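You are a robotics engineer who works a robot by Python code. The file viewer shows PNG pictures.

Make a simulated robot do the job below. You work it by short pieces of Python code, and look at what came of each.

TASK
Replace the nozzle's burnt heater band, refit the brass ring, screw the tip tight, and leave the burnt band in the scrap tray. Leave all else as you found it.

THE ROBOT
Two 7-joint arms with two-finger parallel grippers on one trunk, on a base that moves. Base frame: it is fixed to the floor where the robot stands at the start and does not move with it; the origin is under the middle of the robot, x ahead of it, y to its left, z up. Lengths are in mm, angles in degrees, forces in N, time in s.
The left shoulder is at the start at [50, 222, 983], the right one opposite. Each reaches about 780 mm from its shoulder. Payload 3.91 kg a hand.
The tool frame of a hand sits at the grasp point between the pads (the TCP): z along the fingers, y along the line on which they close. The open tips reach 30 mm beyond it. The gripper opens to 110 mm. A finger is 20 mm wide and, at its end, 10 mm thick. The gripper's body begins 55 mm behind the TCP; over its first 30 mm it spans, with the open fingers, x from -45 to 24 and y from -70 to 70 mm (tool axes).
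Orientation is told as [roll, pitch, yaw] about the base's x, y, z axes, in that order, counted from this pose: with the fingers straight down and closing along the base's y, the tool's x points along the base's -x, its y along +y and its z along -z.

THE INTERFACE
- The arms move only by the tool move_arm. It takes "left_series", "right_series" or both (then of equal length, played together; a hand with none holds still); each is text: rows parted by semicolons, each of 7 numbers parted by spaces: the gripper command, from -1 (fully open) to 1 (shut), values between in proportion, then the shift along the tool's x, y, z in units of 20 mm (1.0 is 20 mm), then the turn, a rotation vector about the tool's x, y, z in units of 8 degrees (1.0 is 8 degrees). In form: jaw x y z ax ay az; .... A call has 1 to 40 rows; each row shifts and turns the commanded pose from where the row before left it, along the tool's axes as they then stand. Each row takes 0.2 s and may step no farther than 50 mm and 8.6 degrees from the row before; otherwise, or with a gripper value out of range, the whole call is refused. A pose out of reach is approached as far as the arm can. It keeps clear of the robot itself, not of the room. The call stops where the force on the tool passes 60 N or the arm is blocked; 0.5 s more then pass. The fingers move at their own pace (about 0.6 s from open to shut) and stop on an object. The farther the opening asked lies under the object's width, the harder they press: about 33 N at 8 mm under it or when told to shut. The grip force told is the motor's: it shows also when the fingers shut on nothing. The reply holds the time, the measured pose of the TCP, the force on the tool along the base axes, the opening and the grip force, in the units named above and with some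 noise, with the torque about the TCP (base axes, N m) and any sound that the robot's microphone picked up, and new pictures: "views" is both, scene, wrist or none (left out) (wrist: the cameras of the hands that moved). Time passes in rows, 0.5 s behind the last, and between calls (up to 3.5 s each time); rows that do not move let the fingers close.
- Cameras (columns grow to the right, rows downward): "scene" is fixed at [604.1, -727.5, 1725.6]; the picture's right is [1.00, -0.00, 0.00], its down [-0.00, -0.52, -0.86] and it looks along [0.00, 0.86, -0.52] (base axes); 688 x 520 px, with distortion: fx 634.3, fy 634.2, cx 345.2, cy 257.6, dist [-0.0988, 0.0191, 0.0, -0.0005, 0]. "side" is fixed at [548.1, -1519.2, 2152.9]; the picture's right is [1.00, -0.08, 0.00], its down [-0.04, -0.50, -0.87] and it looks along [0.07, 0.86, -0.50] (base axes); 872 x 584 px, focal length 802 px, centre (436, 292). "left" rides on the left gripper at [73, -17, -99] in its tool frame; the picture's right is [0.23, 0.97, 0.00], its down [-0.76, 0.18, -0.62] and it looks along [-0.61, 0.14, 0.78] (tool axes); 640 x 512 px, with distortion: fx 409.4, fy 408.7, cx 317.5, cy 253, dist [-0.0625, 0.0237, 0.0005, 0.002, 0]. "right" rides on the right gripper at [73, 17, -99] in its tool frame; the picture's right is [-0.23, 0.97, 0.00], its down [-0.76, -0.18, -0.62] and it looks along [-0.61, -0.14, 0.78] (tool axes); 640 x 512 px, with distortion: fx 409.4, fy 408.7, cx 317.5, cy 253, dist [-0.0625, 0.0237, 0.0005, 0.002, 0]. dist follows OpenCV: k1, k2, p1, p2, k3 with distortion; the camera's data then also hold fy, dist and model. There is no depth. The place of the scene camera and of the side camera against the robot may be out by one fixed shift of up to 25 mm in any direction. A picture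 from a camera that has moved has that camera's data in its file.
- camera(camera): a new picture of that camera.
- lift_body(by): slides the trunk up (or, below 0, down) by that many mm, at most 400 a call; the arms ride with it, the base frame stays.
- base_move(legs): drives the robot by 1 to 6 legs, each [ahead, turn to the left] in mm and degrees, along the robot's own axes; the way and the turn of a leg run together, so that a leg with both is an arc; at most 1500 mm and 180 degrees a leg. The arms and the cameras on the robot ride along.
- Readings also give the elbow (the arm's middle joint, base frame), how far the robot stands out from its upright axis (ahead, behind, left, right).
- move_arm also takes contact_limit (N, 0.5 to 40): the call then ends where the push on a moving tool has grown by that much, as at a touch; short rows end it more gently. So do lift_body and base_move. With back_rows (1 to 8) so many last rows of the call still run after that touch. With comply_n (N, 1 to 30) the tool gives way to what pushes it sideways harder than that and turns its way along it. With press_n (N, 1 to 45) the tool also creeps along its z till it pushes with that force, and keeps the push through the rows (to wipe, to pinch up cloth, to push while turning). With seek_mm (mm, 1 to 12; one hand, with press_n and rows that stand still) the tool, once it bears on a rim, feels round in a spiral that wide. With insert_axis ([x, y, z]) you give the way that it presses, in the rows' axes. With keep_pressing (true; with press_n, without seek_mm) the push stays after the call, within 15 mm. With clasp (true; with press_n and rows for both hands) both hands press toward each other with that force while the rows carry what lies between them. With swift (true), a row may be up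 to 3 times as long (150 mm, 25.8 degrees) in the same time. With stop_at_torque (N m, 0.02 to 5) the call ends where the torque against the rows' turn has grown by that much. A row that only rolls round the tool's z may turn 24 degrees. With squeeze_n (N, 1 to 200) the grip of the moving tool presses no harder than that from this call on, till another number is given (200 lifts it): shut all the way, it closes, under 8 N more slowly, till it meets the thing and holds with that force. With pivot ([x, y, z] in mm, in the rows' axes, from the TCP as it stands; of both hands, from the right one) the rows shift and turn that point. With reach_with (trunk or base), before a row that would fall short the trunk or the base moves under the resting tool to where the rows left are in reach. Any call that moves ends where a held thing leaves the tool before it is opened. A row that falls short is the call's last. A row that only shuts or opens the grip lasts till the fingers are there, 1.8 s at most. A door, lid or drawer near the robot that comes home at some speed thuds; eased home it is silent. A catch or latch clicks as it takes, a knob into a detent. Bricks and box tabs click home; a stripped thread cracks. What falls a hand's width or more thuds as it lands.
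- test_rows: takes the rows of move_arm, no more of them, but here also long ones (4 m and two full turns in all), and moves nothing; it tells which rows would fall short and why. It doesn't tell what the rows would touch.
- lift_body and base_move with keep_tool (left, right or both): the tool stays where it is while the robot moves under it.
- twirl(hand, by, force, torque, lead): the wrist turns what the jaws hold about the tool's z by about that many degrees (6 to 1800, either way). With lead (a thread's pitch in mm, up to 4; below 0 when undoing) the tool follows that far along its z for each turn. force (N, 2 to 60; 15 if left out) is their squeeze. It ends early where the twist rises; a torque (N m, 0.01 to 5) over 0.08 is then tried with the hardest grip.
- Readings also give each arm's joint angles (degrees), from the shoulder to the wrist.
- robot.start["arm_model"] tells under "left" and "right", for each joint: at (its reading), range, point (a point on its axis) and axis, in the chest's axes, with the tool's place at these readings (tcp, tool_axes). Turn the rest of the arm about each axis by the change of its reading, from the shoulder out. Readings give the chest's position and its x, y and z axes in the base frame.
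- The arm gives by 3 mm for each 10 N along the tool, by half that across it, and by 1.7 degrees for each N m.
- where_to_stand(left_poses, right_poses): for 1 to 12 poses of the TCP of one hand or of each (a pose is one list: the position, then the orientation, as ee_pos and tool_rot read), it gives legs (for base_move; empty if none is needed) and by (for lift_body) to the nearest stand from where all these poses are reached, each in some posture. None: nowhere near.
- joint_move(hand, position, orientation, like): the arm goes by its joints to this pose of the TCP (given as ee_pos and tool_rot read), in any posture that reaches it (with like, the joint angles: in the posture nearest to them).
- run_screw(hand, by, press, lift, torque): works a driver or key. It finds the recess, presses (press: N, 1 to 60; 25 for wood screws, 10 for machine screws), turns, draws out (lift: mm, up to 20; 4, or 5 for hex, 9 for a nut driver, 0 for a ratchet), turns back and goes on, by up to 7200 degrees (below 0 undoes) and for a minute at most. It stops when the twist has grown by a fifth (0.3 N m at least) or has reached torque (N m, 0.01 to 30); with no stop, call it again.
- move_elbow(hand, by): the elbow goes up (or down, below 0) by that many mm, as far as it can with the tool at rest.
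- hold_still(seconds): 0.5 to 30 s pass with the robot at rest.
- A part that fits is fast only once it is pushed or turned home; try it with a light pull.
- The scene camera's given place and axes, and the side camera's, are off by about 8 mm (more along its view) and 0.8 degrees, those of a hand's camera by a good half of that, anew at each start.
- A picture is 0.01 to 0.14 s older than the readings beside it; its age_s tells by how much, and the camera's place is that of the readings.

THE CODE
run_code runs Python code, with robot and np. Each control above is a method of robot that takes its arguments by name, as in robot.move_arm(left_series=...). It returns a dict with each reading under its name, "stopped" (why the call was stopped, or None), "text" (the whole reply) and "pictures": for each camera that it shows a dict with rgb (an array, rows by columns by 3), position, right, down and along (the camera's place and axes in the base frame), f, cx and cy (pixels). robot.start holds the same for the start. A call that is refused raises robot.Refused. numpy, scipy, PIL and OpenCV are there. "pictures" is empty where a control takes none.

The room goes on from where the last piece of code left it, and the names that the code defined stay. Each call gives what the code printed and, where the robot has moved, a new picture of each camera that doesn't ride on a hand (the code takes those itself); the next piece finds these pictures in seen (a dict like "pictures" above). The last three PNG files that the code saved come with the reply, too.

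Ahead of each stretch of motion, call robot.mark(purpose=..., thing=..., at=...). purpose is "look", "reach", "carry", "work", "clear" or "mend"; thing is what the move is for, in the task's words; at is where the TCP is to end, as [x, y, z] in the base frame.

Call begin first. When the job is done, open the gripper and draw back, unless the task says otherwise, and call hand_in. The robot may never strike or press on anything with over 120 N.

Request:
begin()

```text
The code runs in /workdir/runs/start0.
clock: 0.0
left_ee_pos: [364.0, 395.7, 1134.8]
left_tool_rot: [0.0, 0.0, 0.0]
left_contact_force: [-1.3, -0.1, -0.3]
left_moment: [0.01, 0.0, 0.0]
left_opening: 109.8
left_gripper_force: 0.1
left_joint angles: [-10.7, 135.6, 31.5, 72.7, 131.8, -113.7, 9.3]
left_elbow: [109.5, 423.9, 1199.9]
right_ee_pos: [342.2, 3.3, 1164.6]
right_tool_rot: [0.0, 0.0, -0.1]
right_contact_force: [0.2, 0.3, -1.0]
right_moment: [-0.04, -0.03, 0.01]
right_opening: 110.3
right_gripper_force: 0.1
right_joint angles: [142.1, 4.8, -90.5, 61.8, 137.2, -115.2, 67.9]
right_elbow: [232.8, -225.7, 1217.1]
trunk travel left (down, up): [-225.0, 257.0]
robot x, y, heading: [0.9, -0.7, 0.2]
stands out: [410.0, 293.0, 494.0, 293.0]
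chest position: [0.1, 0.2, 982.6]
chest axes: [[1.0, 0.0, 0.0], [0.0, 1.0, 0.0], [0.0, 0.0, 1.0]]
at 0 s; pictures: scene, side
```

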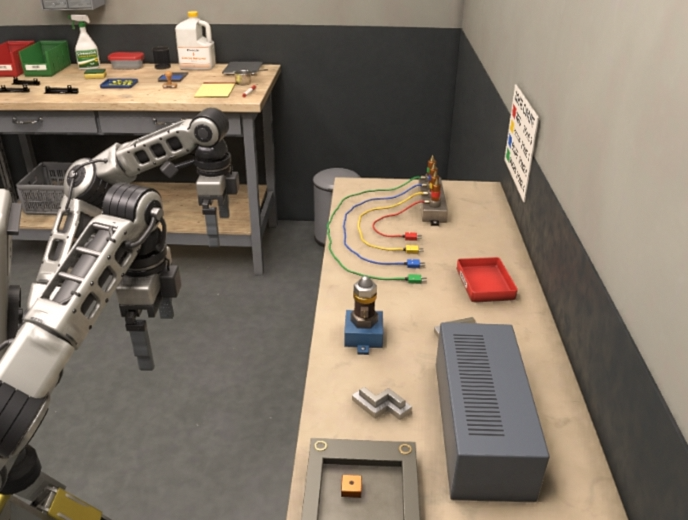

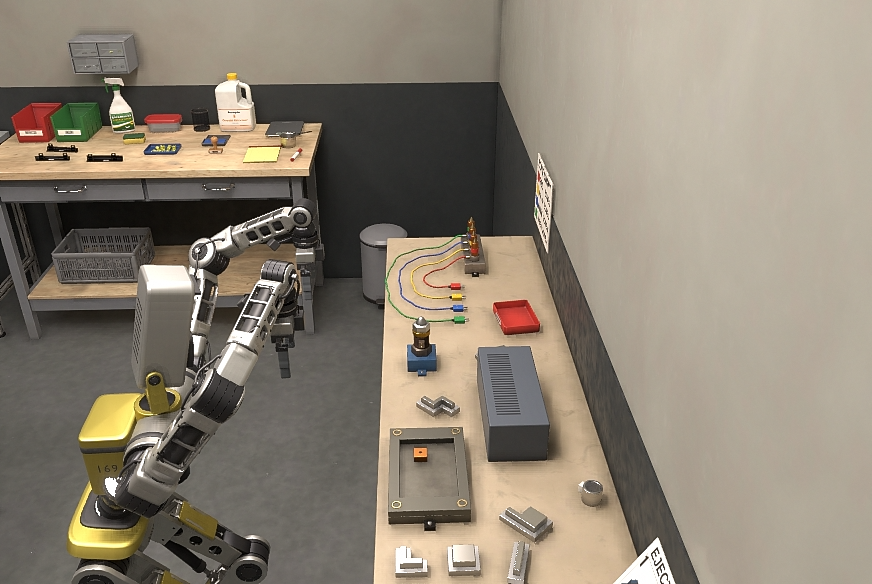

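```python
from PIL import Image
import cv2
print(robot.start.keys())
P=robot.start['pictures']
for k,v in P.items():
    print(k,{a:(b if a!='rgb' else b.shape) for a,b in v.items()})
def crop(p,x0,y0,x1,y1,s,name):
    im=Image.fromarray(np.asarray(p['rgb']).astype(np.uint8)).crop((x0,y0,x1,y1)).resize((int((x1-x0)*s),int((y1-y0)*s)),Image.BICUBIC)
    im.save(name)
crop(P['scene'],300,140,580,420,3.5,'a.png')
crop(P['side'],360,200,660,584,3,'b.png')
print(robot.start['arm_model'])
```

```text
dict_keys(['stopped', 'text', 'clock', 'left_ee_pos', 'left_tool_rot', 'left_contact_force', 'left_moment', 'left_opening', 'left_gripper_force', 'left_joint angles', 'left_elbow', 'right_ee_pos', 'right_tool_rot', 'right_contact_force', 'right_moment', 'right_opening', 'right_gripper_force', 'right_joint angles', 'right_elbow', 'trunk travel left (down, up)', 'robot x, y, heading', 'stands out', 'chest position', 'chest axes', 'pictures', 'arm_model'])
scene {'position': array([ 604.1, -727.5, 1725.6]), 'right': array([ 1.e+00, -9.e-04,  0.e+00]), 'down': array([-4.000e-04, -5.150e-01, -8.572e-01]), 'along': array([ 7.000e-04,  8.572e-01, -5.150e-01]), 'f': 634.3, 'cx': 345.2, 'cy': 257.6, 'fy': 634.2, 'dist': array([-0.0988,  0.0191,  0.    , -0.0005,  0.    ]), 'model': 'radial', 'age_s': 0.058, 'rgb': (520, 688, 3)}
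right {'position': array([ 269.3,   19.1, 1262.6]), 'right': array([ 2.280e-01,  9.737e-01, -5.000e-04]), 'down': array([ 0.7615, -0.1779,  0.6233]), 'along': array([ 0.6069, -0.1425, -0.7819]), 'f': 409.4, 'cx': 317.5, 'cy': 253.0, 'fy': 408.7, 'dist': array([-0.0625,  0.0237,  0.0005,  0.002 ,  0.    ]), 'model': 'radial', 'age_s': 0.023, 'rgb': (512, 640, 3)}
left {'position': array([ 291.9,  379.4, 1233. ]), 'right': array([-2.270e-01,  9.739e-01, -3.000e-04]), 'down': array([0.7614, 0.1776, 0.6234]), 'along': array([ 0.6072,  0.1412, -0.7819]), 'f': 409.4, 'cx': 317.5, 'cy': 253.0, 'fy': 408.7, 'dist': array([-0.0625,  0.0237,  0.0005,  0.002 ,  0.    ]), 'model': 'radial', 'age_s': 0.04, 'rgb': (512, 640, 3)}
side {'position': array([  548.1, -1519.2,  2152.9]), 'right': array([ 0.9965, -0.083 ,  0.    ]), 'down': array([-0.0414, -0.4969, -0.8668]), 'along': array([ 0.072 ,  0.8638, -0.4986]), 'f': 802.3, 'cx': 436.0, 'cy': 292.0, 'age_s': 0.084, 'rgb': (584, 872, 3)}
{'left': {'at': [-10.67, 135.61, 31.48, 72.66, 131.8, -113.66, 9.3], 'range': [[-66.0, 170.0], [-23.0, 147.0], [-147.0, 147.0], [2.0, 144.0], [-164.0, 164.0], [-115.0, 115.0], [-172.0, 172.0]], 'point': [[50.0, 157.8, 0.0], [50.0, 222.2, 0.0], [61.8, 284.7, 62.7], [107.5, 423.0, 213.0], [187.9, 424.9, 262.2], [364.9, 396.0, 340.8], [364.9, 396.0, 285.8]], 'axis': [[0.0, -1.0, 0.0], [0.9827, 0.0, -0.1851], [-0.1323, -0.6996, -0.7022], [0.4028, 0.6094, -0.683], [-0.9039, 0.1477, -0.4013], [-0.1613, -0.9869, 0.0002], [0.0001, 0.0001, 1.0]], 'slides': [False, False, False, False, False, False, False], 'tcp': [364.9, 396.0, 150.8], 'tool_axes': [[-1.0, -0.0004, 0.0001], [-0.0004, 1.0, -0.0001], [-0.0001, -0.0001, -1.0]]}, 'right': {'at': [142.11, 4.81, -90.46, 61.83, 137.22, -115.16, 67.94], 'range': [[-66.0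, 170.0], [-23.0, 147.0], [-147.0, 147.0], [2.0, 144.0], [-164.0, 164.0], [-115.0, 115.0], [-172.0, 172.0]], 'point': [[50.0, -157.8, 0.0], [50.0, -222.2, 0.0], [104.6, -229.7, 70.2], [233.3, -227.3, 235.3], [274.8, -160.8, 287.8], [341.4, 3.4, 371.0], [341.4, 3.4, 316.0]], 'axis': [[0.0, -1.0, 0.0], [0.7892, 0.0, -0.6141], [0.612, -0.0838, 0.7864], [-0.7888, 0.0079, 0.6146], [0.3398, 0.8388, 0.4253], [0.9268, -0.3755, 0.0], [0.0001, 0.0001, -1.0]], 'slides': [False, False, False, False, False, False, False], 'tcp': [341.4, 3.4, 181.0], 'tool_axes': [[-1.0, -0.0001, -0.0001], [-0.0001, 1.0, 0.0001], [0.0001, 0.0001, -1.0]]}}
at 0 s; pictures: a.png, b.png
```

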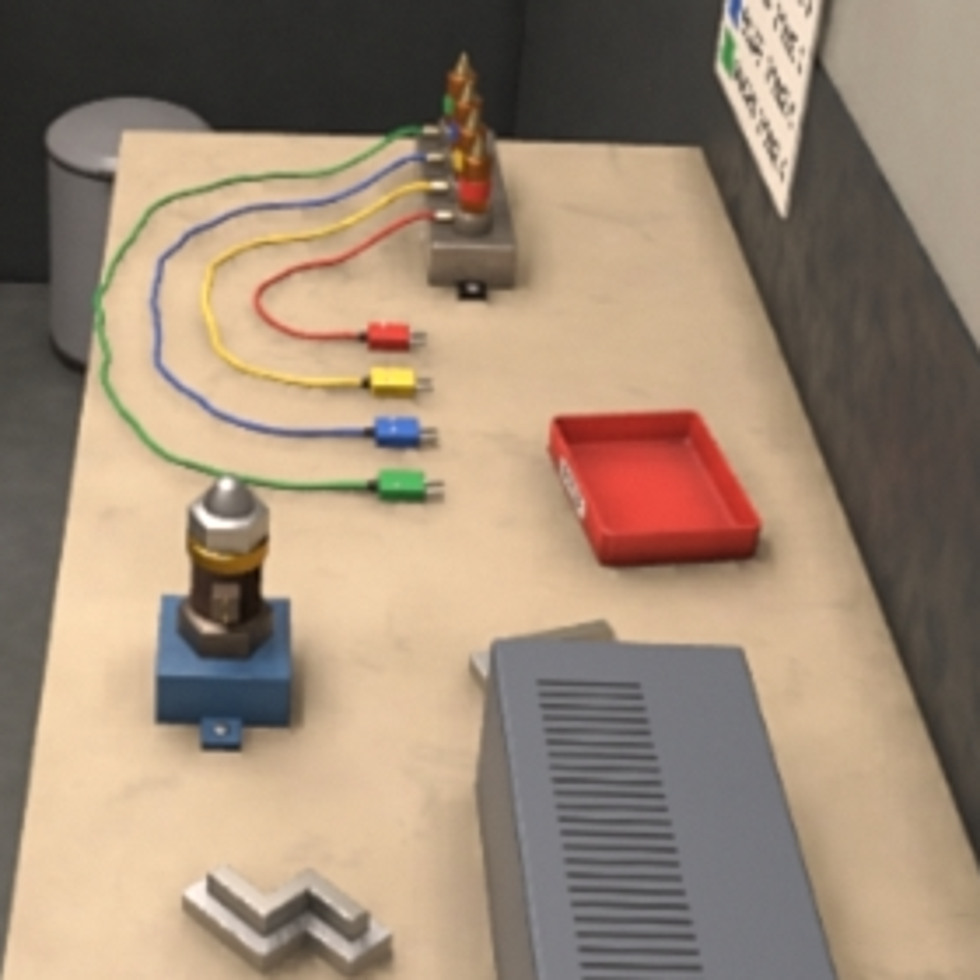

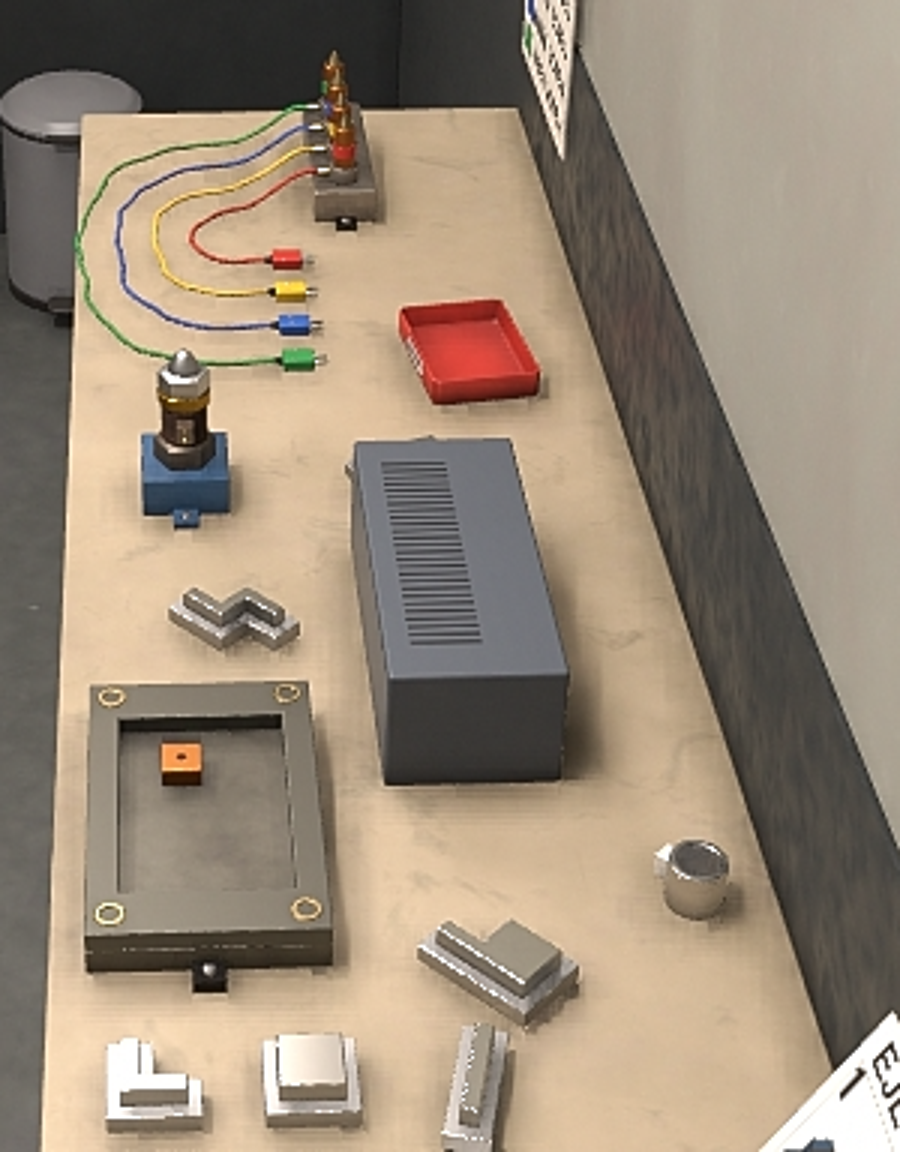

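```python
for k in ['left','right']:
    r=robot.camera(camera=k)
    p=r['pictures'][k]
    crop(p,0,0,640,512,1.8,k+'.png')
crop(P['side'],560,460,630,530,12,'b.png')
```

```text
at 0 s; pictures: left.png, right.png, b.png
```

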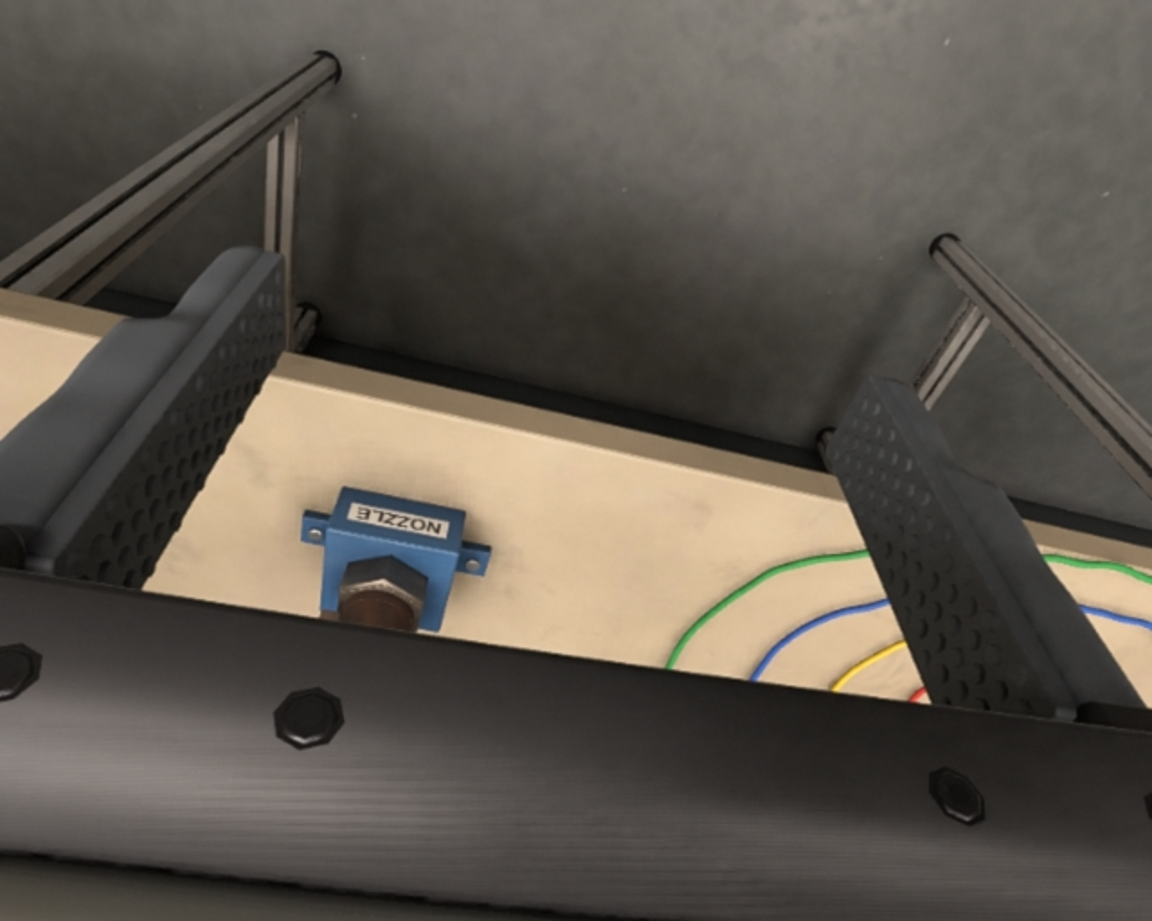

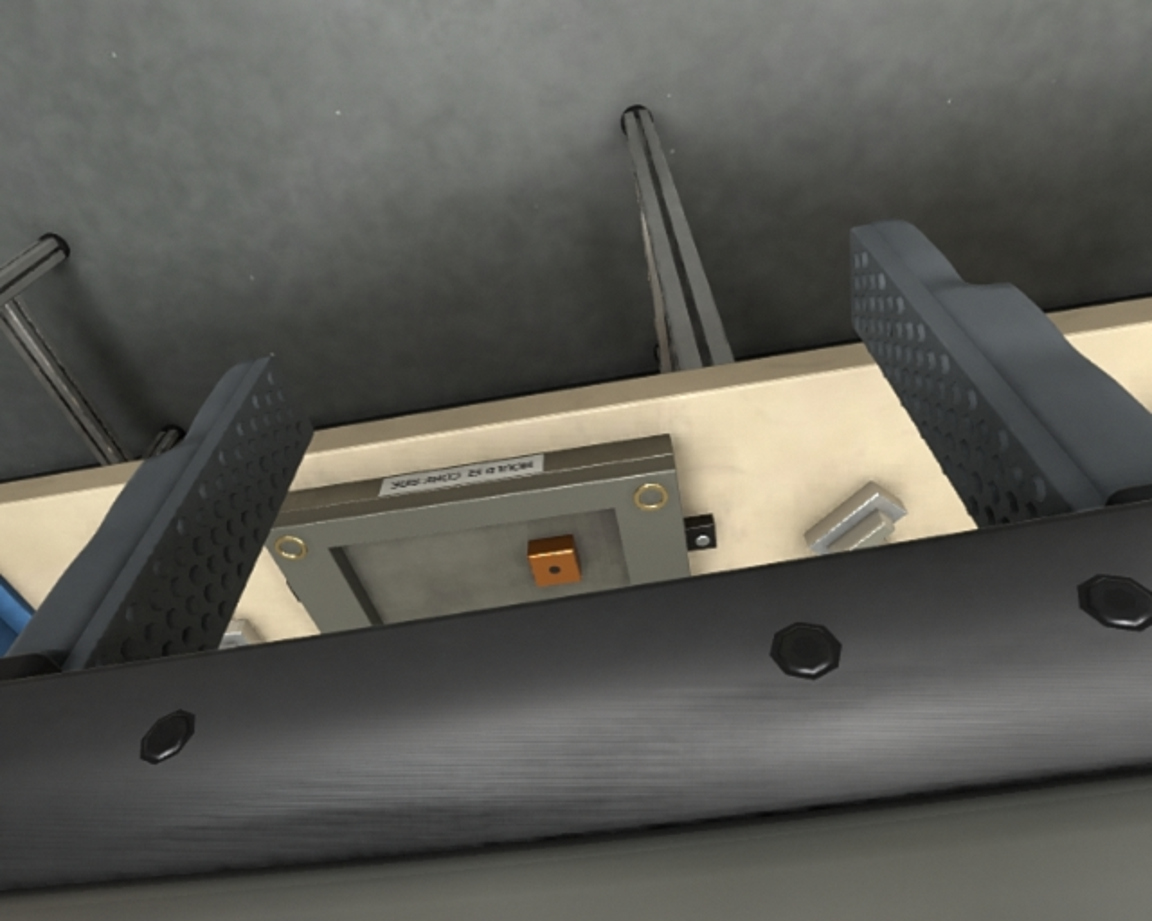

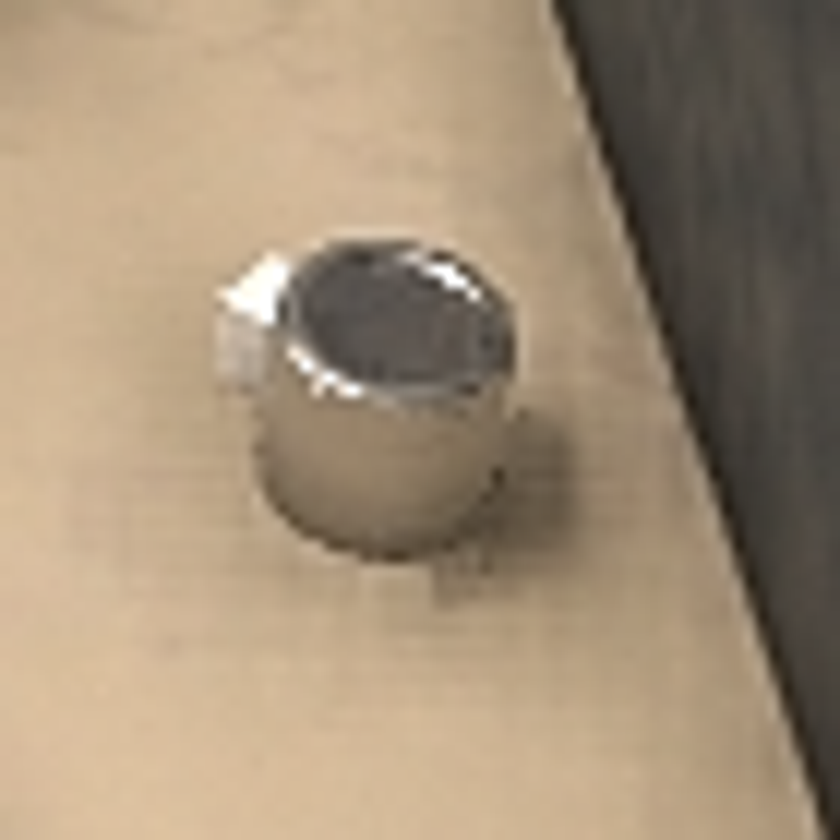

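```python
from scipy.spatial.transform import Rotation as Rot
def ray(p,u,v):
    K=np.array([[p['f'],0,p['cx']],[0,p.get('fy',p['f']),p['cy']],[0,0,1.]])
    d=np.array(p.get('dist',np.zeros(5)),float)
    n=cv2.undistortPointsIter(np.array([[[u,v]]],float),K,d,None,None,(cv2.TERM_CRITERIA_COUNT|cv2.TERM_CRITERIA_EPS,50,1e-9))[0,0]
    w=n[0]*np.array(p['right'])+n[1]*np.array(p['down'])+np.array(p['along'])
    return np.array(p['position'],float),w/np.linalg.norm(w)
def proj(p,X):
    X=np.atleast_2d(np.array(X,float))-np.array(p['position'])
    C=np.stack([X@np.array(p['right']),X@np.array(p['down']),X@np.array(p['along'])],1)
    K=np.array([[p['f'],0,p['cx']],[0,p.get('fy',p['f']),p['cy']],[0,0,1.]])
    d=np.array(p.get('dist',np.zeros(5)),float)
    return cv2.projectPoints(C,np.zeros(3),np.zeros(3),K,d)[0][:,0]
def onz(p,u,v,z):
    o,w=ray(p,u,v); return o+w*(z-o[2])/w[2]
def tri(*obs):
    A=np.zeros((3,3));b=np.zeros(3);R=[]
    for p,u,v in obs:
        o,w=ray(p,u,v);M=np.eye(3)-np.outer(w,w);A+=M;b+=M@o;R.append((o,M))
    X=np.linalg.solve(A,b)
    return X.round(1),[round(float(np.linalg.norm(M@(X-o))),1) for o,M in R]
np.set_printoptions(suppress=True,precision=2,linewidth=150)
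S=P['scene'];D=P['side']
L0=robot.camera(camera='left')['pictures']['left'];R0=robot.camera(camera='right')['pictures']['right']
def sc(x,y): return (S,300+x/3.5-.5,140+y/3.5-.5)
def sd(x,y): return (D,360+x/3-.5,200+y/3-.5)
def lc(x,y): return (L0,x/1.8-.5,y/1.8-.5)
def rc(x,y): return (R0,x/1.8-.5,y/1.8-.5)
print('tab screw',tri(sc(221,730),sd(185,516),lc(316,533)),tri(sc(221,730),sd(185,516)))
print('tip',tri(sc(227,478),sd(183,351)))
print('block top near-left',tri(sc(157,676),sd(143,480),lc(327,528)))
print('block bottom near-left',tri(sc(157,722),sd(143,513),lc(343,487)))
print('orange',tri((S,351.5,482),sd(181,757),rc(555,569)))
print('ring1',tri((S,320.5,445),sd(111,697),rc(291,547)))
print('ring2',tri(sd(109,913),rc(650,496)))
print('table corner',tri(sc(124,131),sd(83,114)),tri(sc(700,148),sd(518,109)))
crop(S,335,265,395,365,10,'a.png')
crop(D,395,305,450,385,12,'b.png')
crop(L0,150,250,300,370,7,'c.png')
```

```text
tab screw (array([652.5, 288.3, 883. ]), [17.0, 20.5, 10.4]) (array([664.1, 597.1, 642.4]), [12.9, 12.9])
tip (array([662.2, 553. , 888.8]), [17.2, 17.2])
block top near-left (array([614.9, 302.3, 913.6]), [16.3, 19.3, 9.8])
block bottom near-left (array([614.6, 303.3, 876.8]), [17.0, 19.7, 9.5])
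orange (array([624.5, -79.2, 913.9]), [15.8, 17.4, 7.0])
ring1 (array([ 547. , -151.6, 1027.2]), [51.4, 29.8, 63.7])
ring2 (array([617.7, -49.3, 780.8]), [74.0, 74.0])
table corner (array([ 581.7,  318.5, 1261.7]), [6.0, 6.0]) (array([1082.6,  998.7,  932.4]), [23.0, 23.0])
at 0 s; pictures: a.png, b.png, c.png
```

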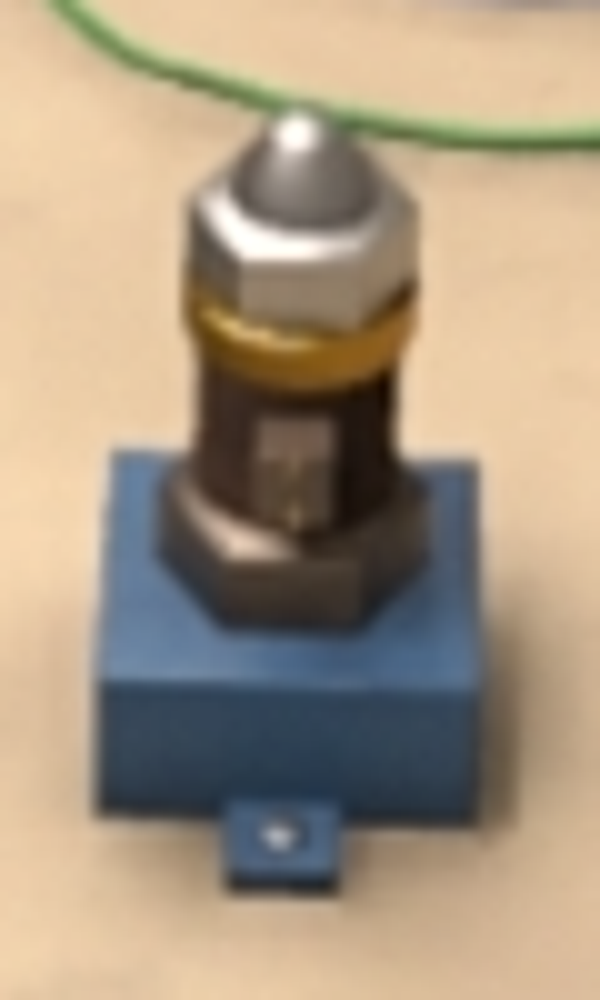

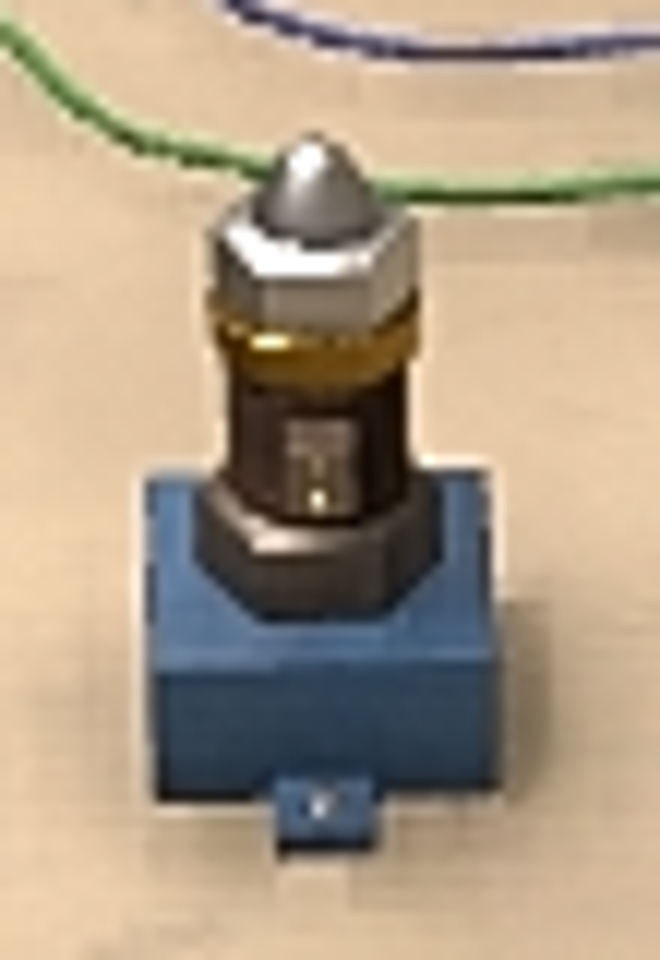

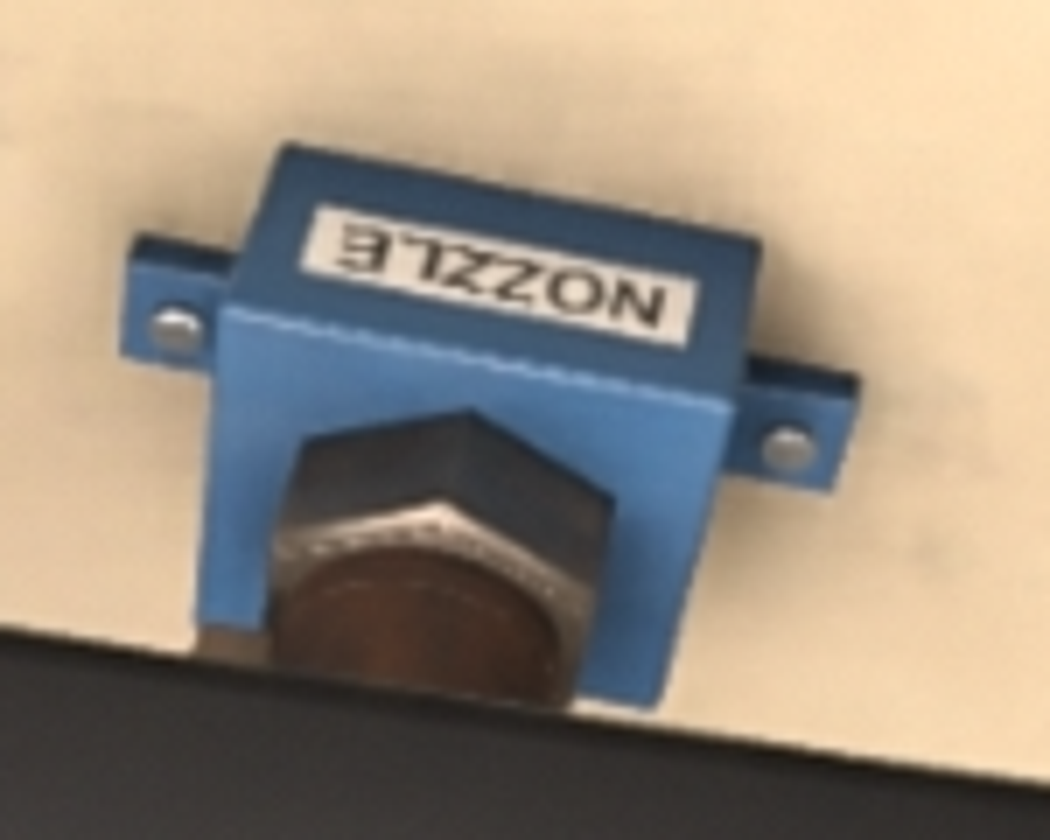

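```python
def avg(cam,n=6):
    ps=[robot.camera(camera=cam)['pictures'][cam] for i in range(n)]
    p=dict(ps[-1]);p['rgb']=np.mean([q['rgb'].astype(float) for q in ps],0).round().astype(np.uint8)
    for k in ['position','right','down','along']: p[k]=np.mean([q[k] for q in ps],0)
    return p
from PIL import ImageDraw
def gcrop(p,x0,y0,x1,y1,s,name,step=10,pts=None,curves=None):
    im=Image.fromarray(np.asarray(p['rgb']).astype(np.uint8)).crop((x0,y0,x1,y1)).resize((int((x1-x0)*s),int((y1-y0)*s)),Image.BICUBIC)
    d=ImageDraw.Draw(im)
    if step:
        for x in range((x0//step+1)*step,x1,step):
            X=(x-x0+.5)*s; d.line([X,0,X,8],fill=(255,0,255)); d.text((X+2,8),str(x),fill=(255,0,255))
        for y in range((y0//step+1)*step,y1,step):
            Y=(y-y0+.5)*s; d.line([0,Y,8,Y],fill=(255,0,255)); d.text((10,Y-5),str(y),fill=(255,0,255))
    if pts is not None:
        for u,v in pts:
            X=(u-x0+.5)*s;Y=(v-y0+.5)*s
            d.line([X-5,Y,X+5,Y],fill=(0,255,0));d.line([X,Y-5,X,Y+5],fill=(0,255,0))
    if curves is not None:
        for c in curves:
            d.line([((u-x0+.5)*s,(v-y0+.5)*s) for u,v in c],fill=(0,255,0))
    im.save(name)
S=avg('scene');D=avg('side');L0=avg('left');R0=avg('right')
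def tips(r,h):
    X=np.array(r[h+'_ee_pos']);o=r[h+'_opening']/2
    return [X+[a,b,-30] for a in(-10,10) for b in (-o-10,-o,o,o+10)]
T=tips(robot.start,'left')+tips(robot.start,'right')
gcrop(S,100,150,260,390,4.5,'a.png',20,proj(S,T))
gcrop(D,250,220,340,390,6,'b.png',20,proj(D,T))
gcrop(S,290,370,450,520,6,'c.png',20)
```

```text
at 0 s; pictures: a.png, b.png, c.png
```

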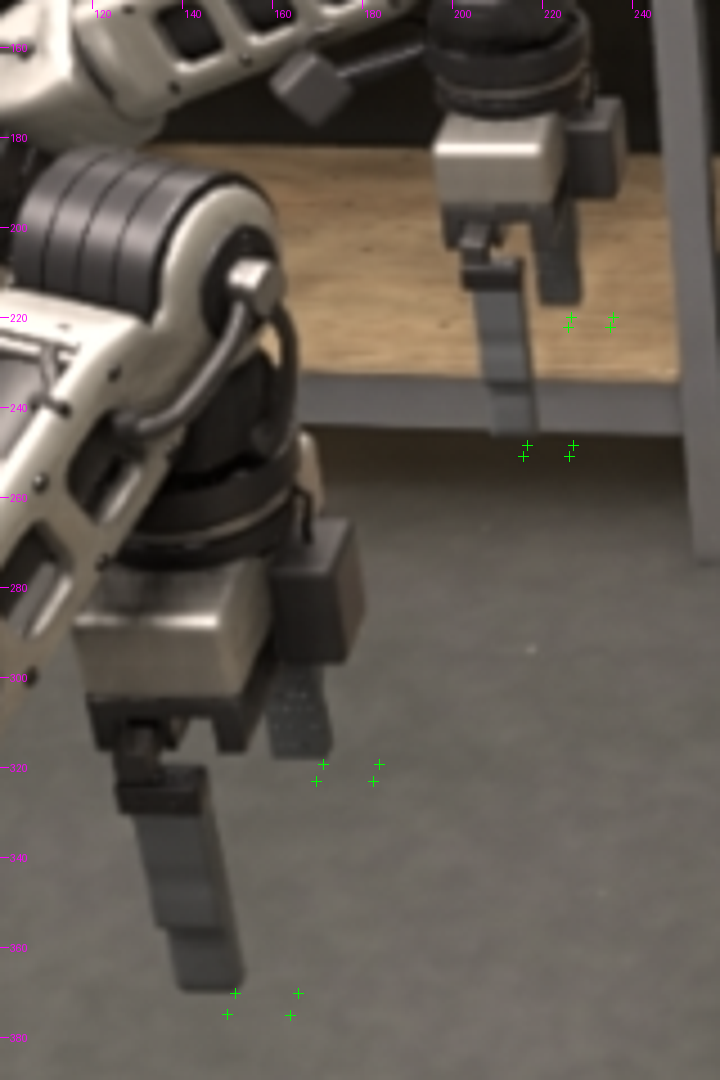

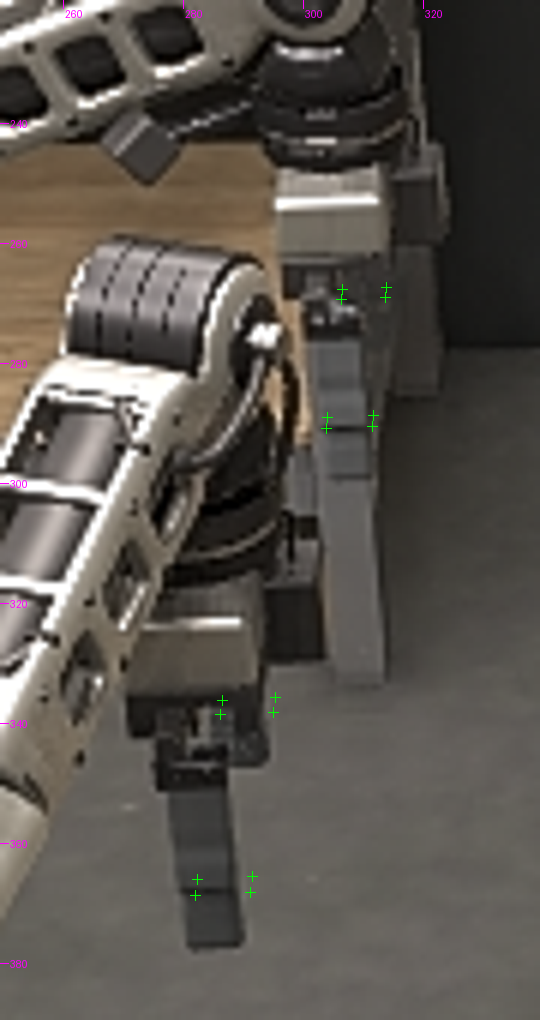

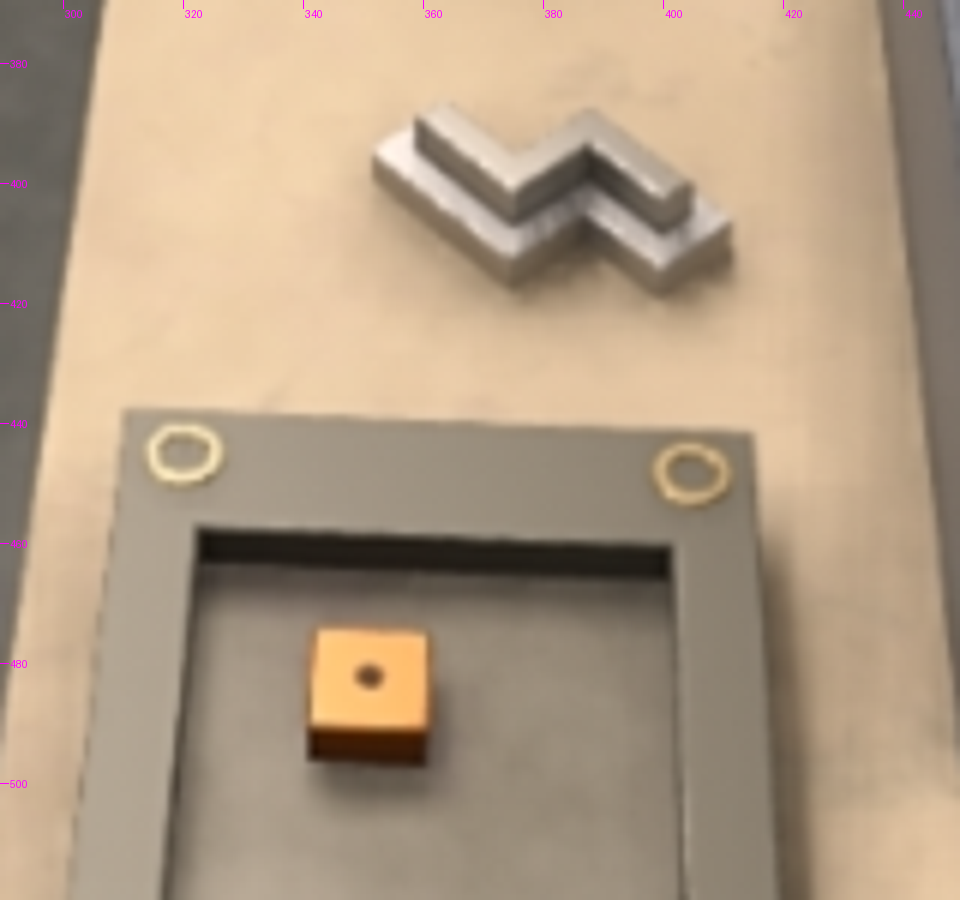

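```python
from scipy.optimize import least_squares
def adj(p,dx,rv):
    q=dict(p);R=Rot.from_rotvec(np.radians(rv)).as_matrix()
    q['position']=np.array(p['position'])+dx
    for k in ['right','down','along']: q[k]=R@np.array(p[k])
    return q
cams={'S':S,'D':D,'L':L0,'R':R0}
def f(x0,y0,s,x,y): return (x0+x/s-.5,y0+y/s-.5)
Rr=np.array(robot.start['right_ee_pos']);Ll=np.array(robot.start['left_ee_pos'])
known=[('S',f(100,150,4.5,178,991),Rr+[-10,-65,-30]),('S',f(100,150,4.5,244,991),Rr+[10,-65,-30]),
('S',f(100,150,4.5,270,757),Rr+[-10,55,-30]),('S',f(100,150,4.5,332,757),Rr+[10,55,-30]),
('S',f(100,150,4.5,489,435),Ll+[-10,-65,-30]),('S',f(100,150,4.5,537,435),Ll+[10,-65,-30]),
('S',f(100,150,4.5,540,305),Ll+[-10,55,-30]),('S',f(100,150,4.5,582,305),Ll+[10,55,-30]),
('D',f(250,220,6,188,948),Rr+[-10,-65,-30]),('D',f(250,220,6,243,946),Rr+[10,-65,-30]),('D',f(250,220,6,268,764),Rr+[10,55,-30]),
('D',f(250,220,6,330,478),Ll+[-10,-65,-30]),('D',f(250,220,6,372,477),Ll+[10,-65,-30])]
A=lambda x,y:f(335,265,10,x,y);B=lambda x,y:f(395,305,12,x,y);C=lambda x,y:f(150,250,7,x,y);E=lambda x,y:f(290,370,6,x,y)
lm={'tabscrew':{'S':A(279,832),'D':B(322,802),'L':C(176,328)},
'blk_top_nl':{'S':A(98,683),'D':B(154,668),'L':C(218,308)},
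'blk_bot_nl':{'S':A(96,817),'D':B(157,801),'L':C(285,143)},
'blk_top_fl':{'S':A(112,452),'D':B(146,476),'L':C(735,405)},
'blk_top_fr':{'S':A(479,460),'D':B(487,470),'L':C(657,707)},
'blk_top_nr':{'S':A(482,690),'D':B(499,658)},
'tip':{'S':A(299,105),'D':B(313,135)},
'orange':{'S':E(370,676),'D':sd(181,757)[1:],'R':rc(555,569)[1:]},
'ring1':{'S':E(184,454),'D':sd(111,697)[1:],'R':rc(650,496)[1:]},
'ring2':{'D':sd(109,913)[1:],'R':rc(291,547)[1:]},
'ring3':{'S':E(692,474),'D':sd(287,693)[1:]},
'mcorner':{'S':E(123,409),'D':sd(91,686)[1:],'R':rc(677,470)[1:]},
'tc1':{'S':sc(124,131)[1:],'D':sd(83,114)[1:]},'tc2':{'S':sc(700,148)[1:],'D':sd(518,109)[1:]},
'tray1':{'S':sc(553,416)[1:],'D':sd(401,307)[1:]},'tray2':{'S':sc(697,411)[1:],'D':sd(502,300)[1:]},
'box1':{'S':sc(492,642)[1:],'D':sd(355,442)[1:]},'box2':{'S':sc(742,648)[1:],'D':sd(510,439)[1:]},
'box3':{'S':(457,456),'D':sd(388,677)[1:]},'box4':{'S':(548.5,457),'D':sd(568,673)[1:]},
'gplug':{'S':sc(402,483)[1:],'D':sd(298,358)[1:]},
}
names=list(lm)
X0=np.array([tri(*[(cams[c],*uv) for c,uv in lm[n].items()])[0] if len(lm[n])>2 else onz(cams['D'],*lm[n]['D'],900) for n in names])
def unpack(x):
    sh=x[:3];cs={}
    for i,c in enumerate('SDLR'):
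        cs[c]=adj(cams[c],x[3+6*i:6+6*i]+(sh if c in 'SD' else 0),x[6+6*i:9+6*i])
    return cs,x[27:].reshape(-1,3)
def res(x):
    cs,X=unpack(x);r=list(x[:3]/12)
    for i,c in enumerate('SDLR'):
        s=(5,.5) if c in 'SD' else (2.5,.3)
        r+=list(x[3+6*i:6+6*i]/s[0])+list(x[6+6*i:9+6*i]/s[1])
    for c,uv,Y in known: r+=list((proj(cs[c],Y)[0]-uv)/.8)
    for n,Y in zip(names,X):
        for c,uv in lm[n].items(): r+=list((proj(cs[c],Y)[0]-uv)/.6)
    I=names.index
    for a,b in [('blk_top_nl','blk_top_fl'),('blk_top_nl','blk_top_fr'),('blk_top_nl','blk_top_nr'),('ring1','ring2'),('ring1','ring3'),('tc1','blk_bot_nl'),('tc2','blk_bot_nl'),('tray1','tray2'),('box1','box2'),('box1','box3'),('box1','box4')]:
        r.append((X[I(a),2]-X[I(b),2])/1.)
    r+=list((X[I('blk_top_nl'),:2]-X[I('blk_bot_nl'),:2])/1.)
    return np.array(r)
sol=least_squares(res,np.r_[np.zeros(27),X0.ravel()],loss='soft_l1')
cs,X=unpack(sol.x);print(sol.cost,sol.x[:3],sol.x[3:27].reshape(4,6))
for n,Y in zip(names,X): print(n,Y)
Sc,Dc=cs['S'],cs['D']
zt=X[names.index('blk_bot_nl'),2]
print('new band bottom front',onz(Dc,*f(560,460,12,385,560),zt))
```

```text
9.408490247600112 [12.14  1.4   1.22] [[ 2.53 -2.64  2.16 -0.45 -0.43  0.22]
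 [-0.78  3.   -1.89  0.57  0.02  0.34]
 [-1.45 -0.84 -1.65 -0.07  0.19 -0.06]
 [ 1.38  0.46 -0.11  0.08 -0.1   0.09]]
tabscrew [657.41 290.1  887.79]
blk_top_nl [620.08 304.07 916.81]
blk_bot_nl [619.79 304.82 878.85]
blk_top_fl [622.73 384.24 916.85]
blk_top_fr [701.73 380.9  916.65]
blk_top_nr [698.8  301.46 916.81]
tip [ 659.41  338.93 1035.5 ]
orange [632.1  -76.25 918.28]
ring1 [580.26  -2.13 919.57]
ring2 [ 570.37 -242.62  919.97]
ring3 [721.    -8.01 919.57]
mcorner [564.19  16.95 917.23]
tc1 [ 585.46 1164.99  878.83]
tc2 [1119.4  1139.15  878.84]
tray1 [901.65 621.34 904.25]
tray2 [1007.83  629.02  904.23]
box1 [802.75 235.83 994.94]
box2 [939.32 230.88 994.91]
box3 [788.32 -89.33 995.04]
box4 [925.41 -93.03 994.89]
gplug [787.64 550.79 891.66]
new band bottom front [ 999.2  -239.98  878.85]
at 0 s; pictures: none, as the robot has not moved
```

```python
def circ(c,r,z,n=48):
    t=np.linspace(0,2*np.pi,n+1);return np.c_[c[0]+r*np.cos(t),c[1]+r*np.sin(t),np.full(n+1,z)]
def hexa(c,af,z,a):
    t=np.radians(a+30+60*np.arange(7));r=af/2/np.cos(np.pi/6);return np.c_[c[0]+r*np.cos(t),c[1]+r*np.sin(t),np.full(7,z)]
gcrop(Dc,0,180,440,584,2.4,'a.png',40,curves=[proj(Dc,[[0,0,z] for z in (0,1400)]),proj(Dc,circ((0,0),293,100))])
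N=np.array([660.8,342.5])
cv_=[hexa(N,50,917,28),hexa(N,50,933,28),circ(N,21,933),circ(N,21,980),circ(N,23,980),circ(N,23,990),hexa(N,40,992,40),hexa(N,40,1010,40)]
gcrop(Sc,335,265,395,365,10,'b.png',10,curves=[proj(Sc,c) for c in cv_])
NB=np.array([1002,-219.])
gcrop(Dc,560,460,630,530,12,'c.png',10,curves=[proj(Dc,c) for c in [circ(NB,21,879),circ(NB,21,926)]])
for uv in [(388,238),(381,430),(374,583)]: print('edge',onz(Dc,*uv,879))
for uv in [(553,416),(697,411),(762,527),(603,535)]: print('tray',onz(Sc,*sc(*uv)[1:],904))
for uv in [(325,65),(637,120),(943,247)]: print('foot',onz(cs['L'],*lc(*uv)[1:],0),onz(cs['R'],*rc(*uv)[1:],0))
print(onz(cs['R'],*rc(53,247)[1:],0))
```

```text
edge [ 587.93 1161.59  879.  ]
edge [542.86  57.86 879.  ]
edge [ 520.86 -412.51  879.  ]
tray [901.81 621.15 904.  ]
tray [1007.65  629.64  904.  ]
tray [1021.26  481.81  904.  ]
tray [912.81 471.44 904.  ]
foot [582.82  56.97   0.  ] [ 401.07 -407.53    0.  ]
foot [556.   543.33   0.  ] [596.57  52.42   0.  ]
foot [ 632.95 1126.71    0.  ] [932.61 556.26   0.  ]
[  557.27 -1025.25     0.  ]
at 0 s; pictures: a.png, b.png, c.png
```

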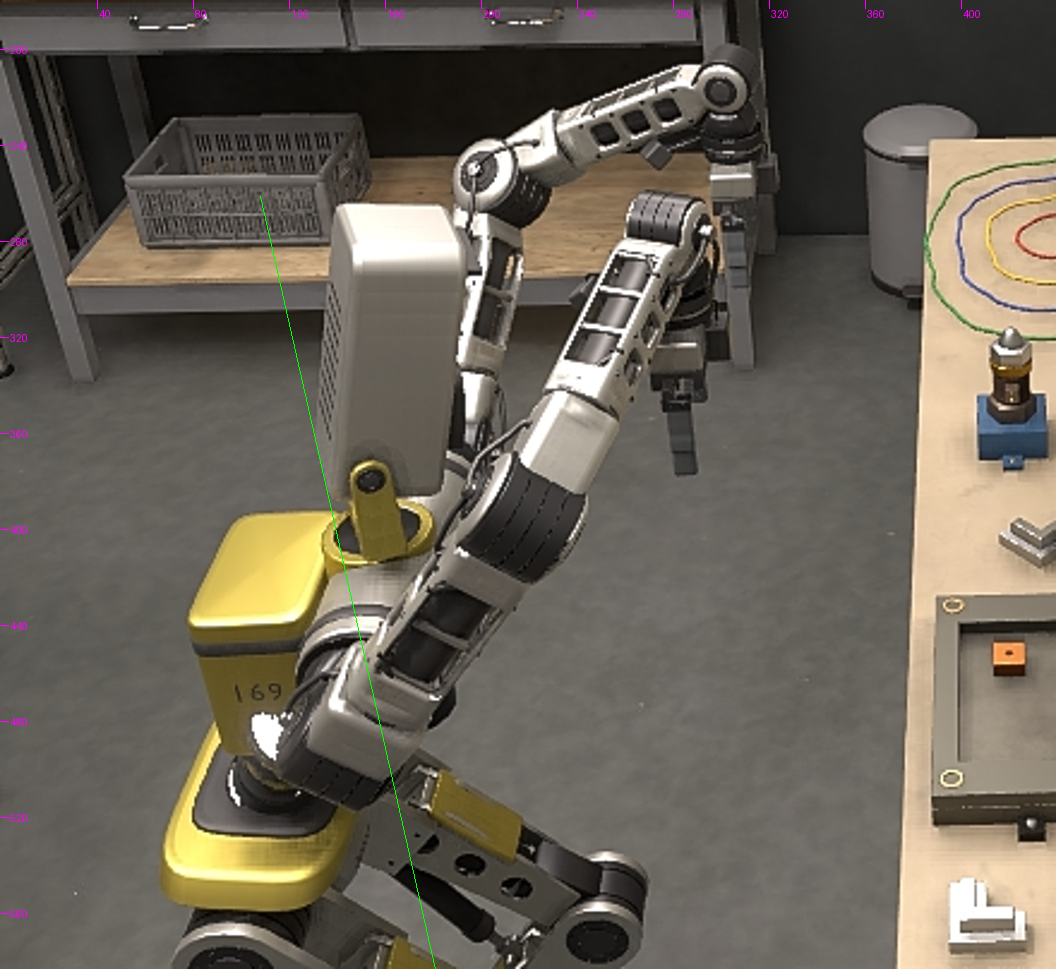

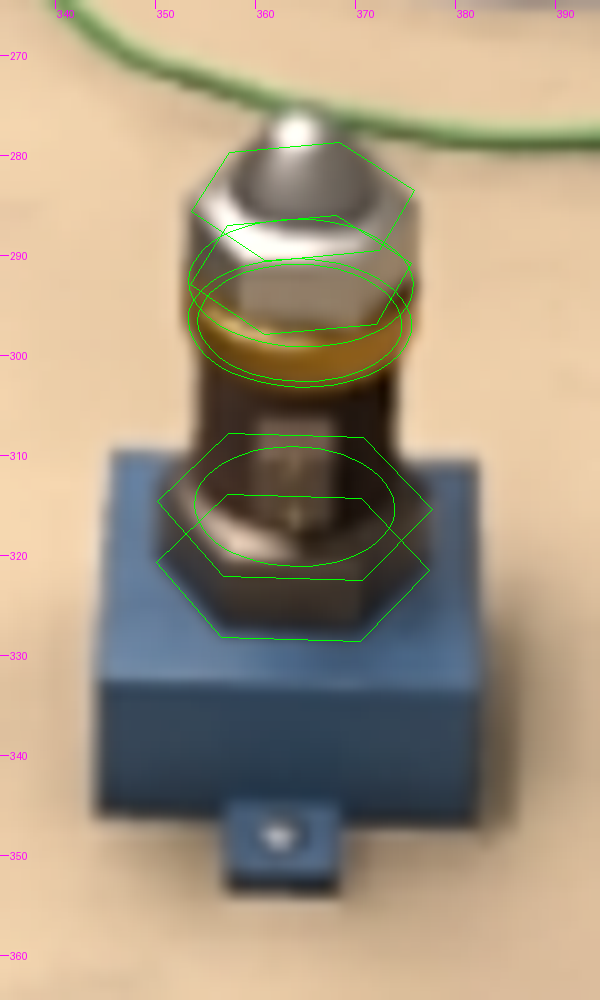

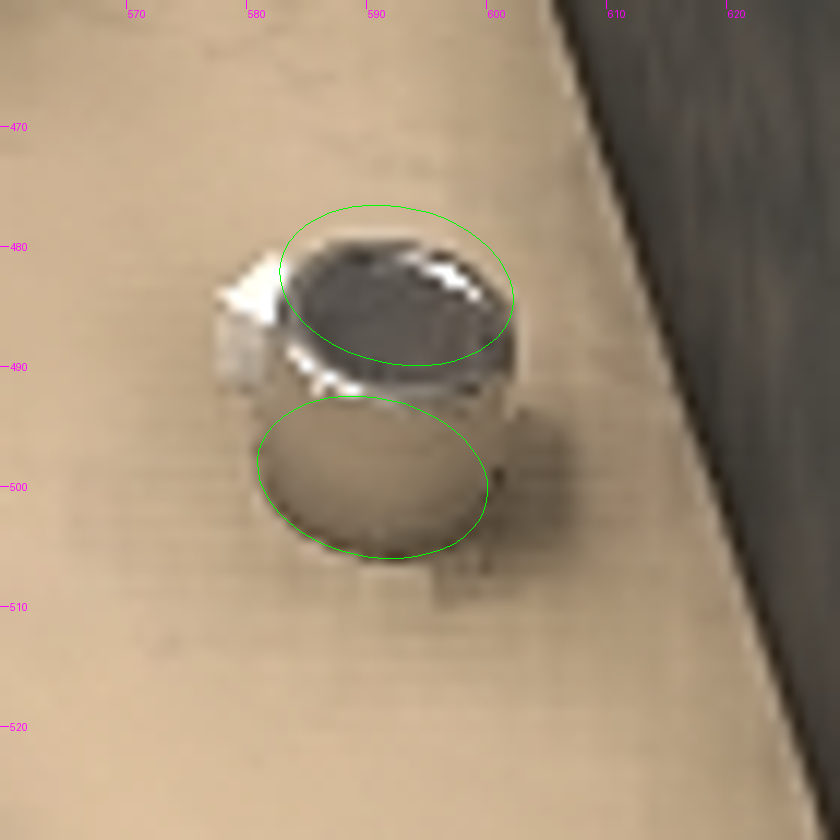

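```python
for y in (0,100,150,200):
    o,w=ray(Dc,270,555);print('knee',o+w*(y-o[1])/w[1])
o,w=ray(Dc,195,330);print('head',o+w*(-60-o[1])/w[1])
R_0=np.diag([-1.,1,-1])
def Rtool(rpy): return Rot.from_euler('xyz',rpy,degrees=True).as_matrix()@R_0
def rpy_of(R): return Rot.from_matrix(R@R_0.T).as_euler('xyz',degrees=True)
def Rz(a): return Rot.from_euler('z',a,degrees=True).as_matrix()
def Ry(a): return Rot.from_euler('y',a,degrees=True).as_matrix()
def ori(az,tilt=0,flip=False):
    R=Rz(az)@Ry(-tilt)@R_0
    return R@Rz(180) if flip else R
print(ori(0,40)[:,2])
def pose(X,R): return [float(a) for a in list(X)+list(rpy_of(R))]
for tl,tr in [(0,0),(30,30),(35,40),(45,50)]:
    lp=[pose([661,342,1020],ori(0)),pose([661,342,1080],ori(0)),pose([945,530,915],ori(20,tl))]
    rp=[pose([1003,-219,912],ori(-10,tr)),pose([661,342,970],ori(50,tr)),pose([661,342,1040],ori(50,tr))]
    r=robot.where_to_stand(left_poses=lp,right_poses=rp)
    print(tl,tr,r['text'] if isinstance(r,dict) else r)
```

```text
knee [241.18   0.   531.67]
knee [220.16 100.   424.69]
knee [209.66 150.   371.2 ]
knee [199.15 200.   317.71]
head [ 166.71  -60.   1263.46]
[ 0.64  0.   -0.77]
0 0 legs: None
by: None
30 30 legs: None
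by: None
35 40 legs: None
by: None
45 50 legs: [[0.0, 36.9], [375.0, 0.0], [0.0, -36.9]]
by: 0.0
at 0 s; pictures: scene, side
```

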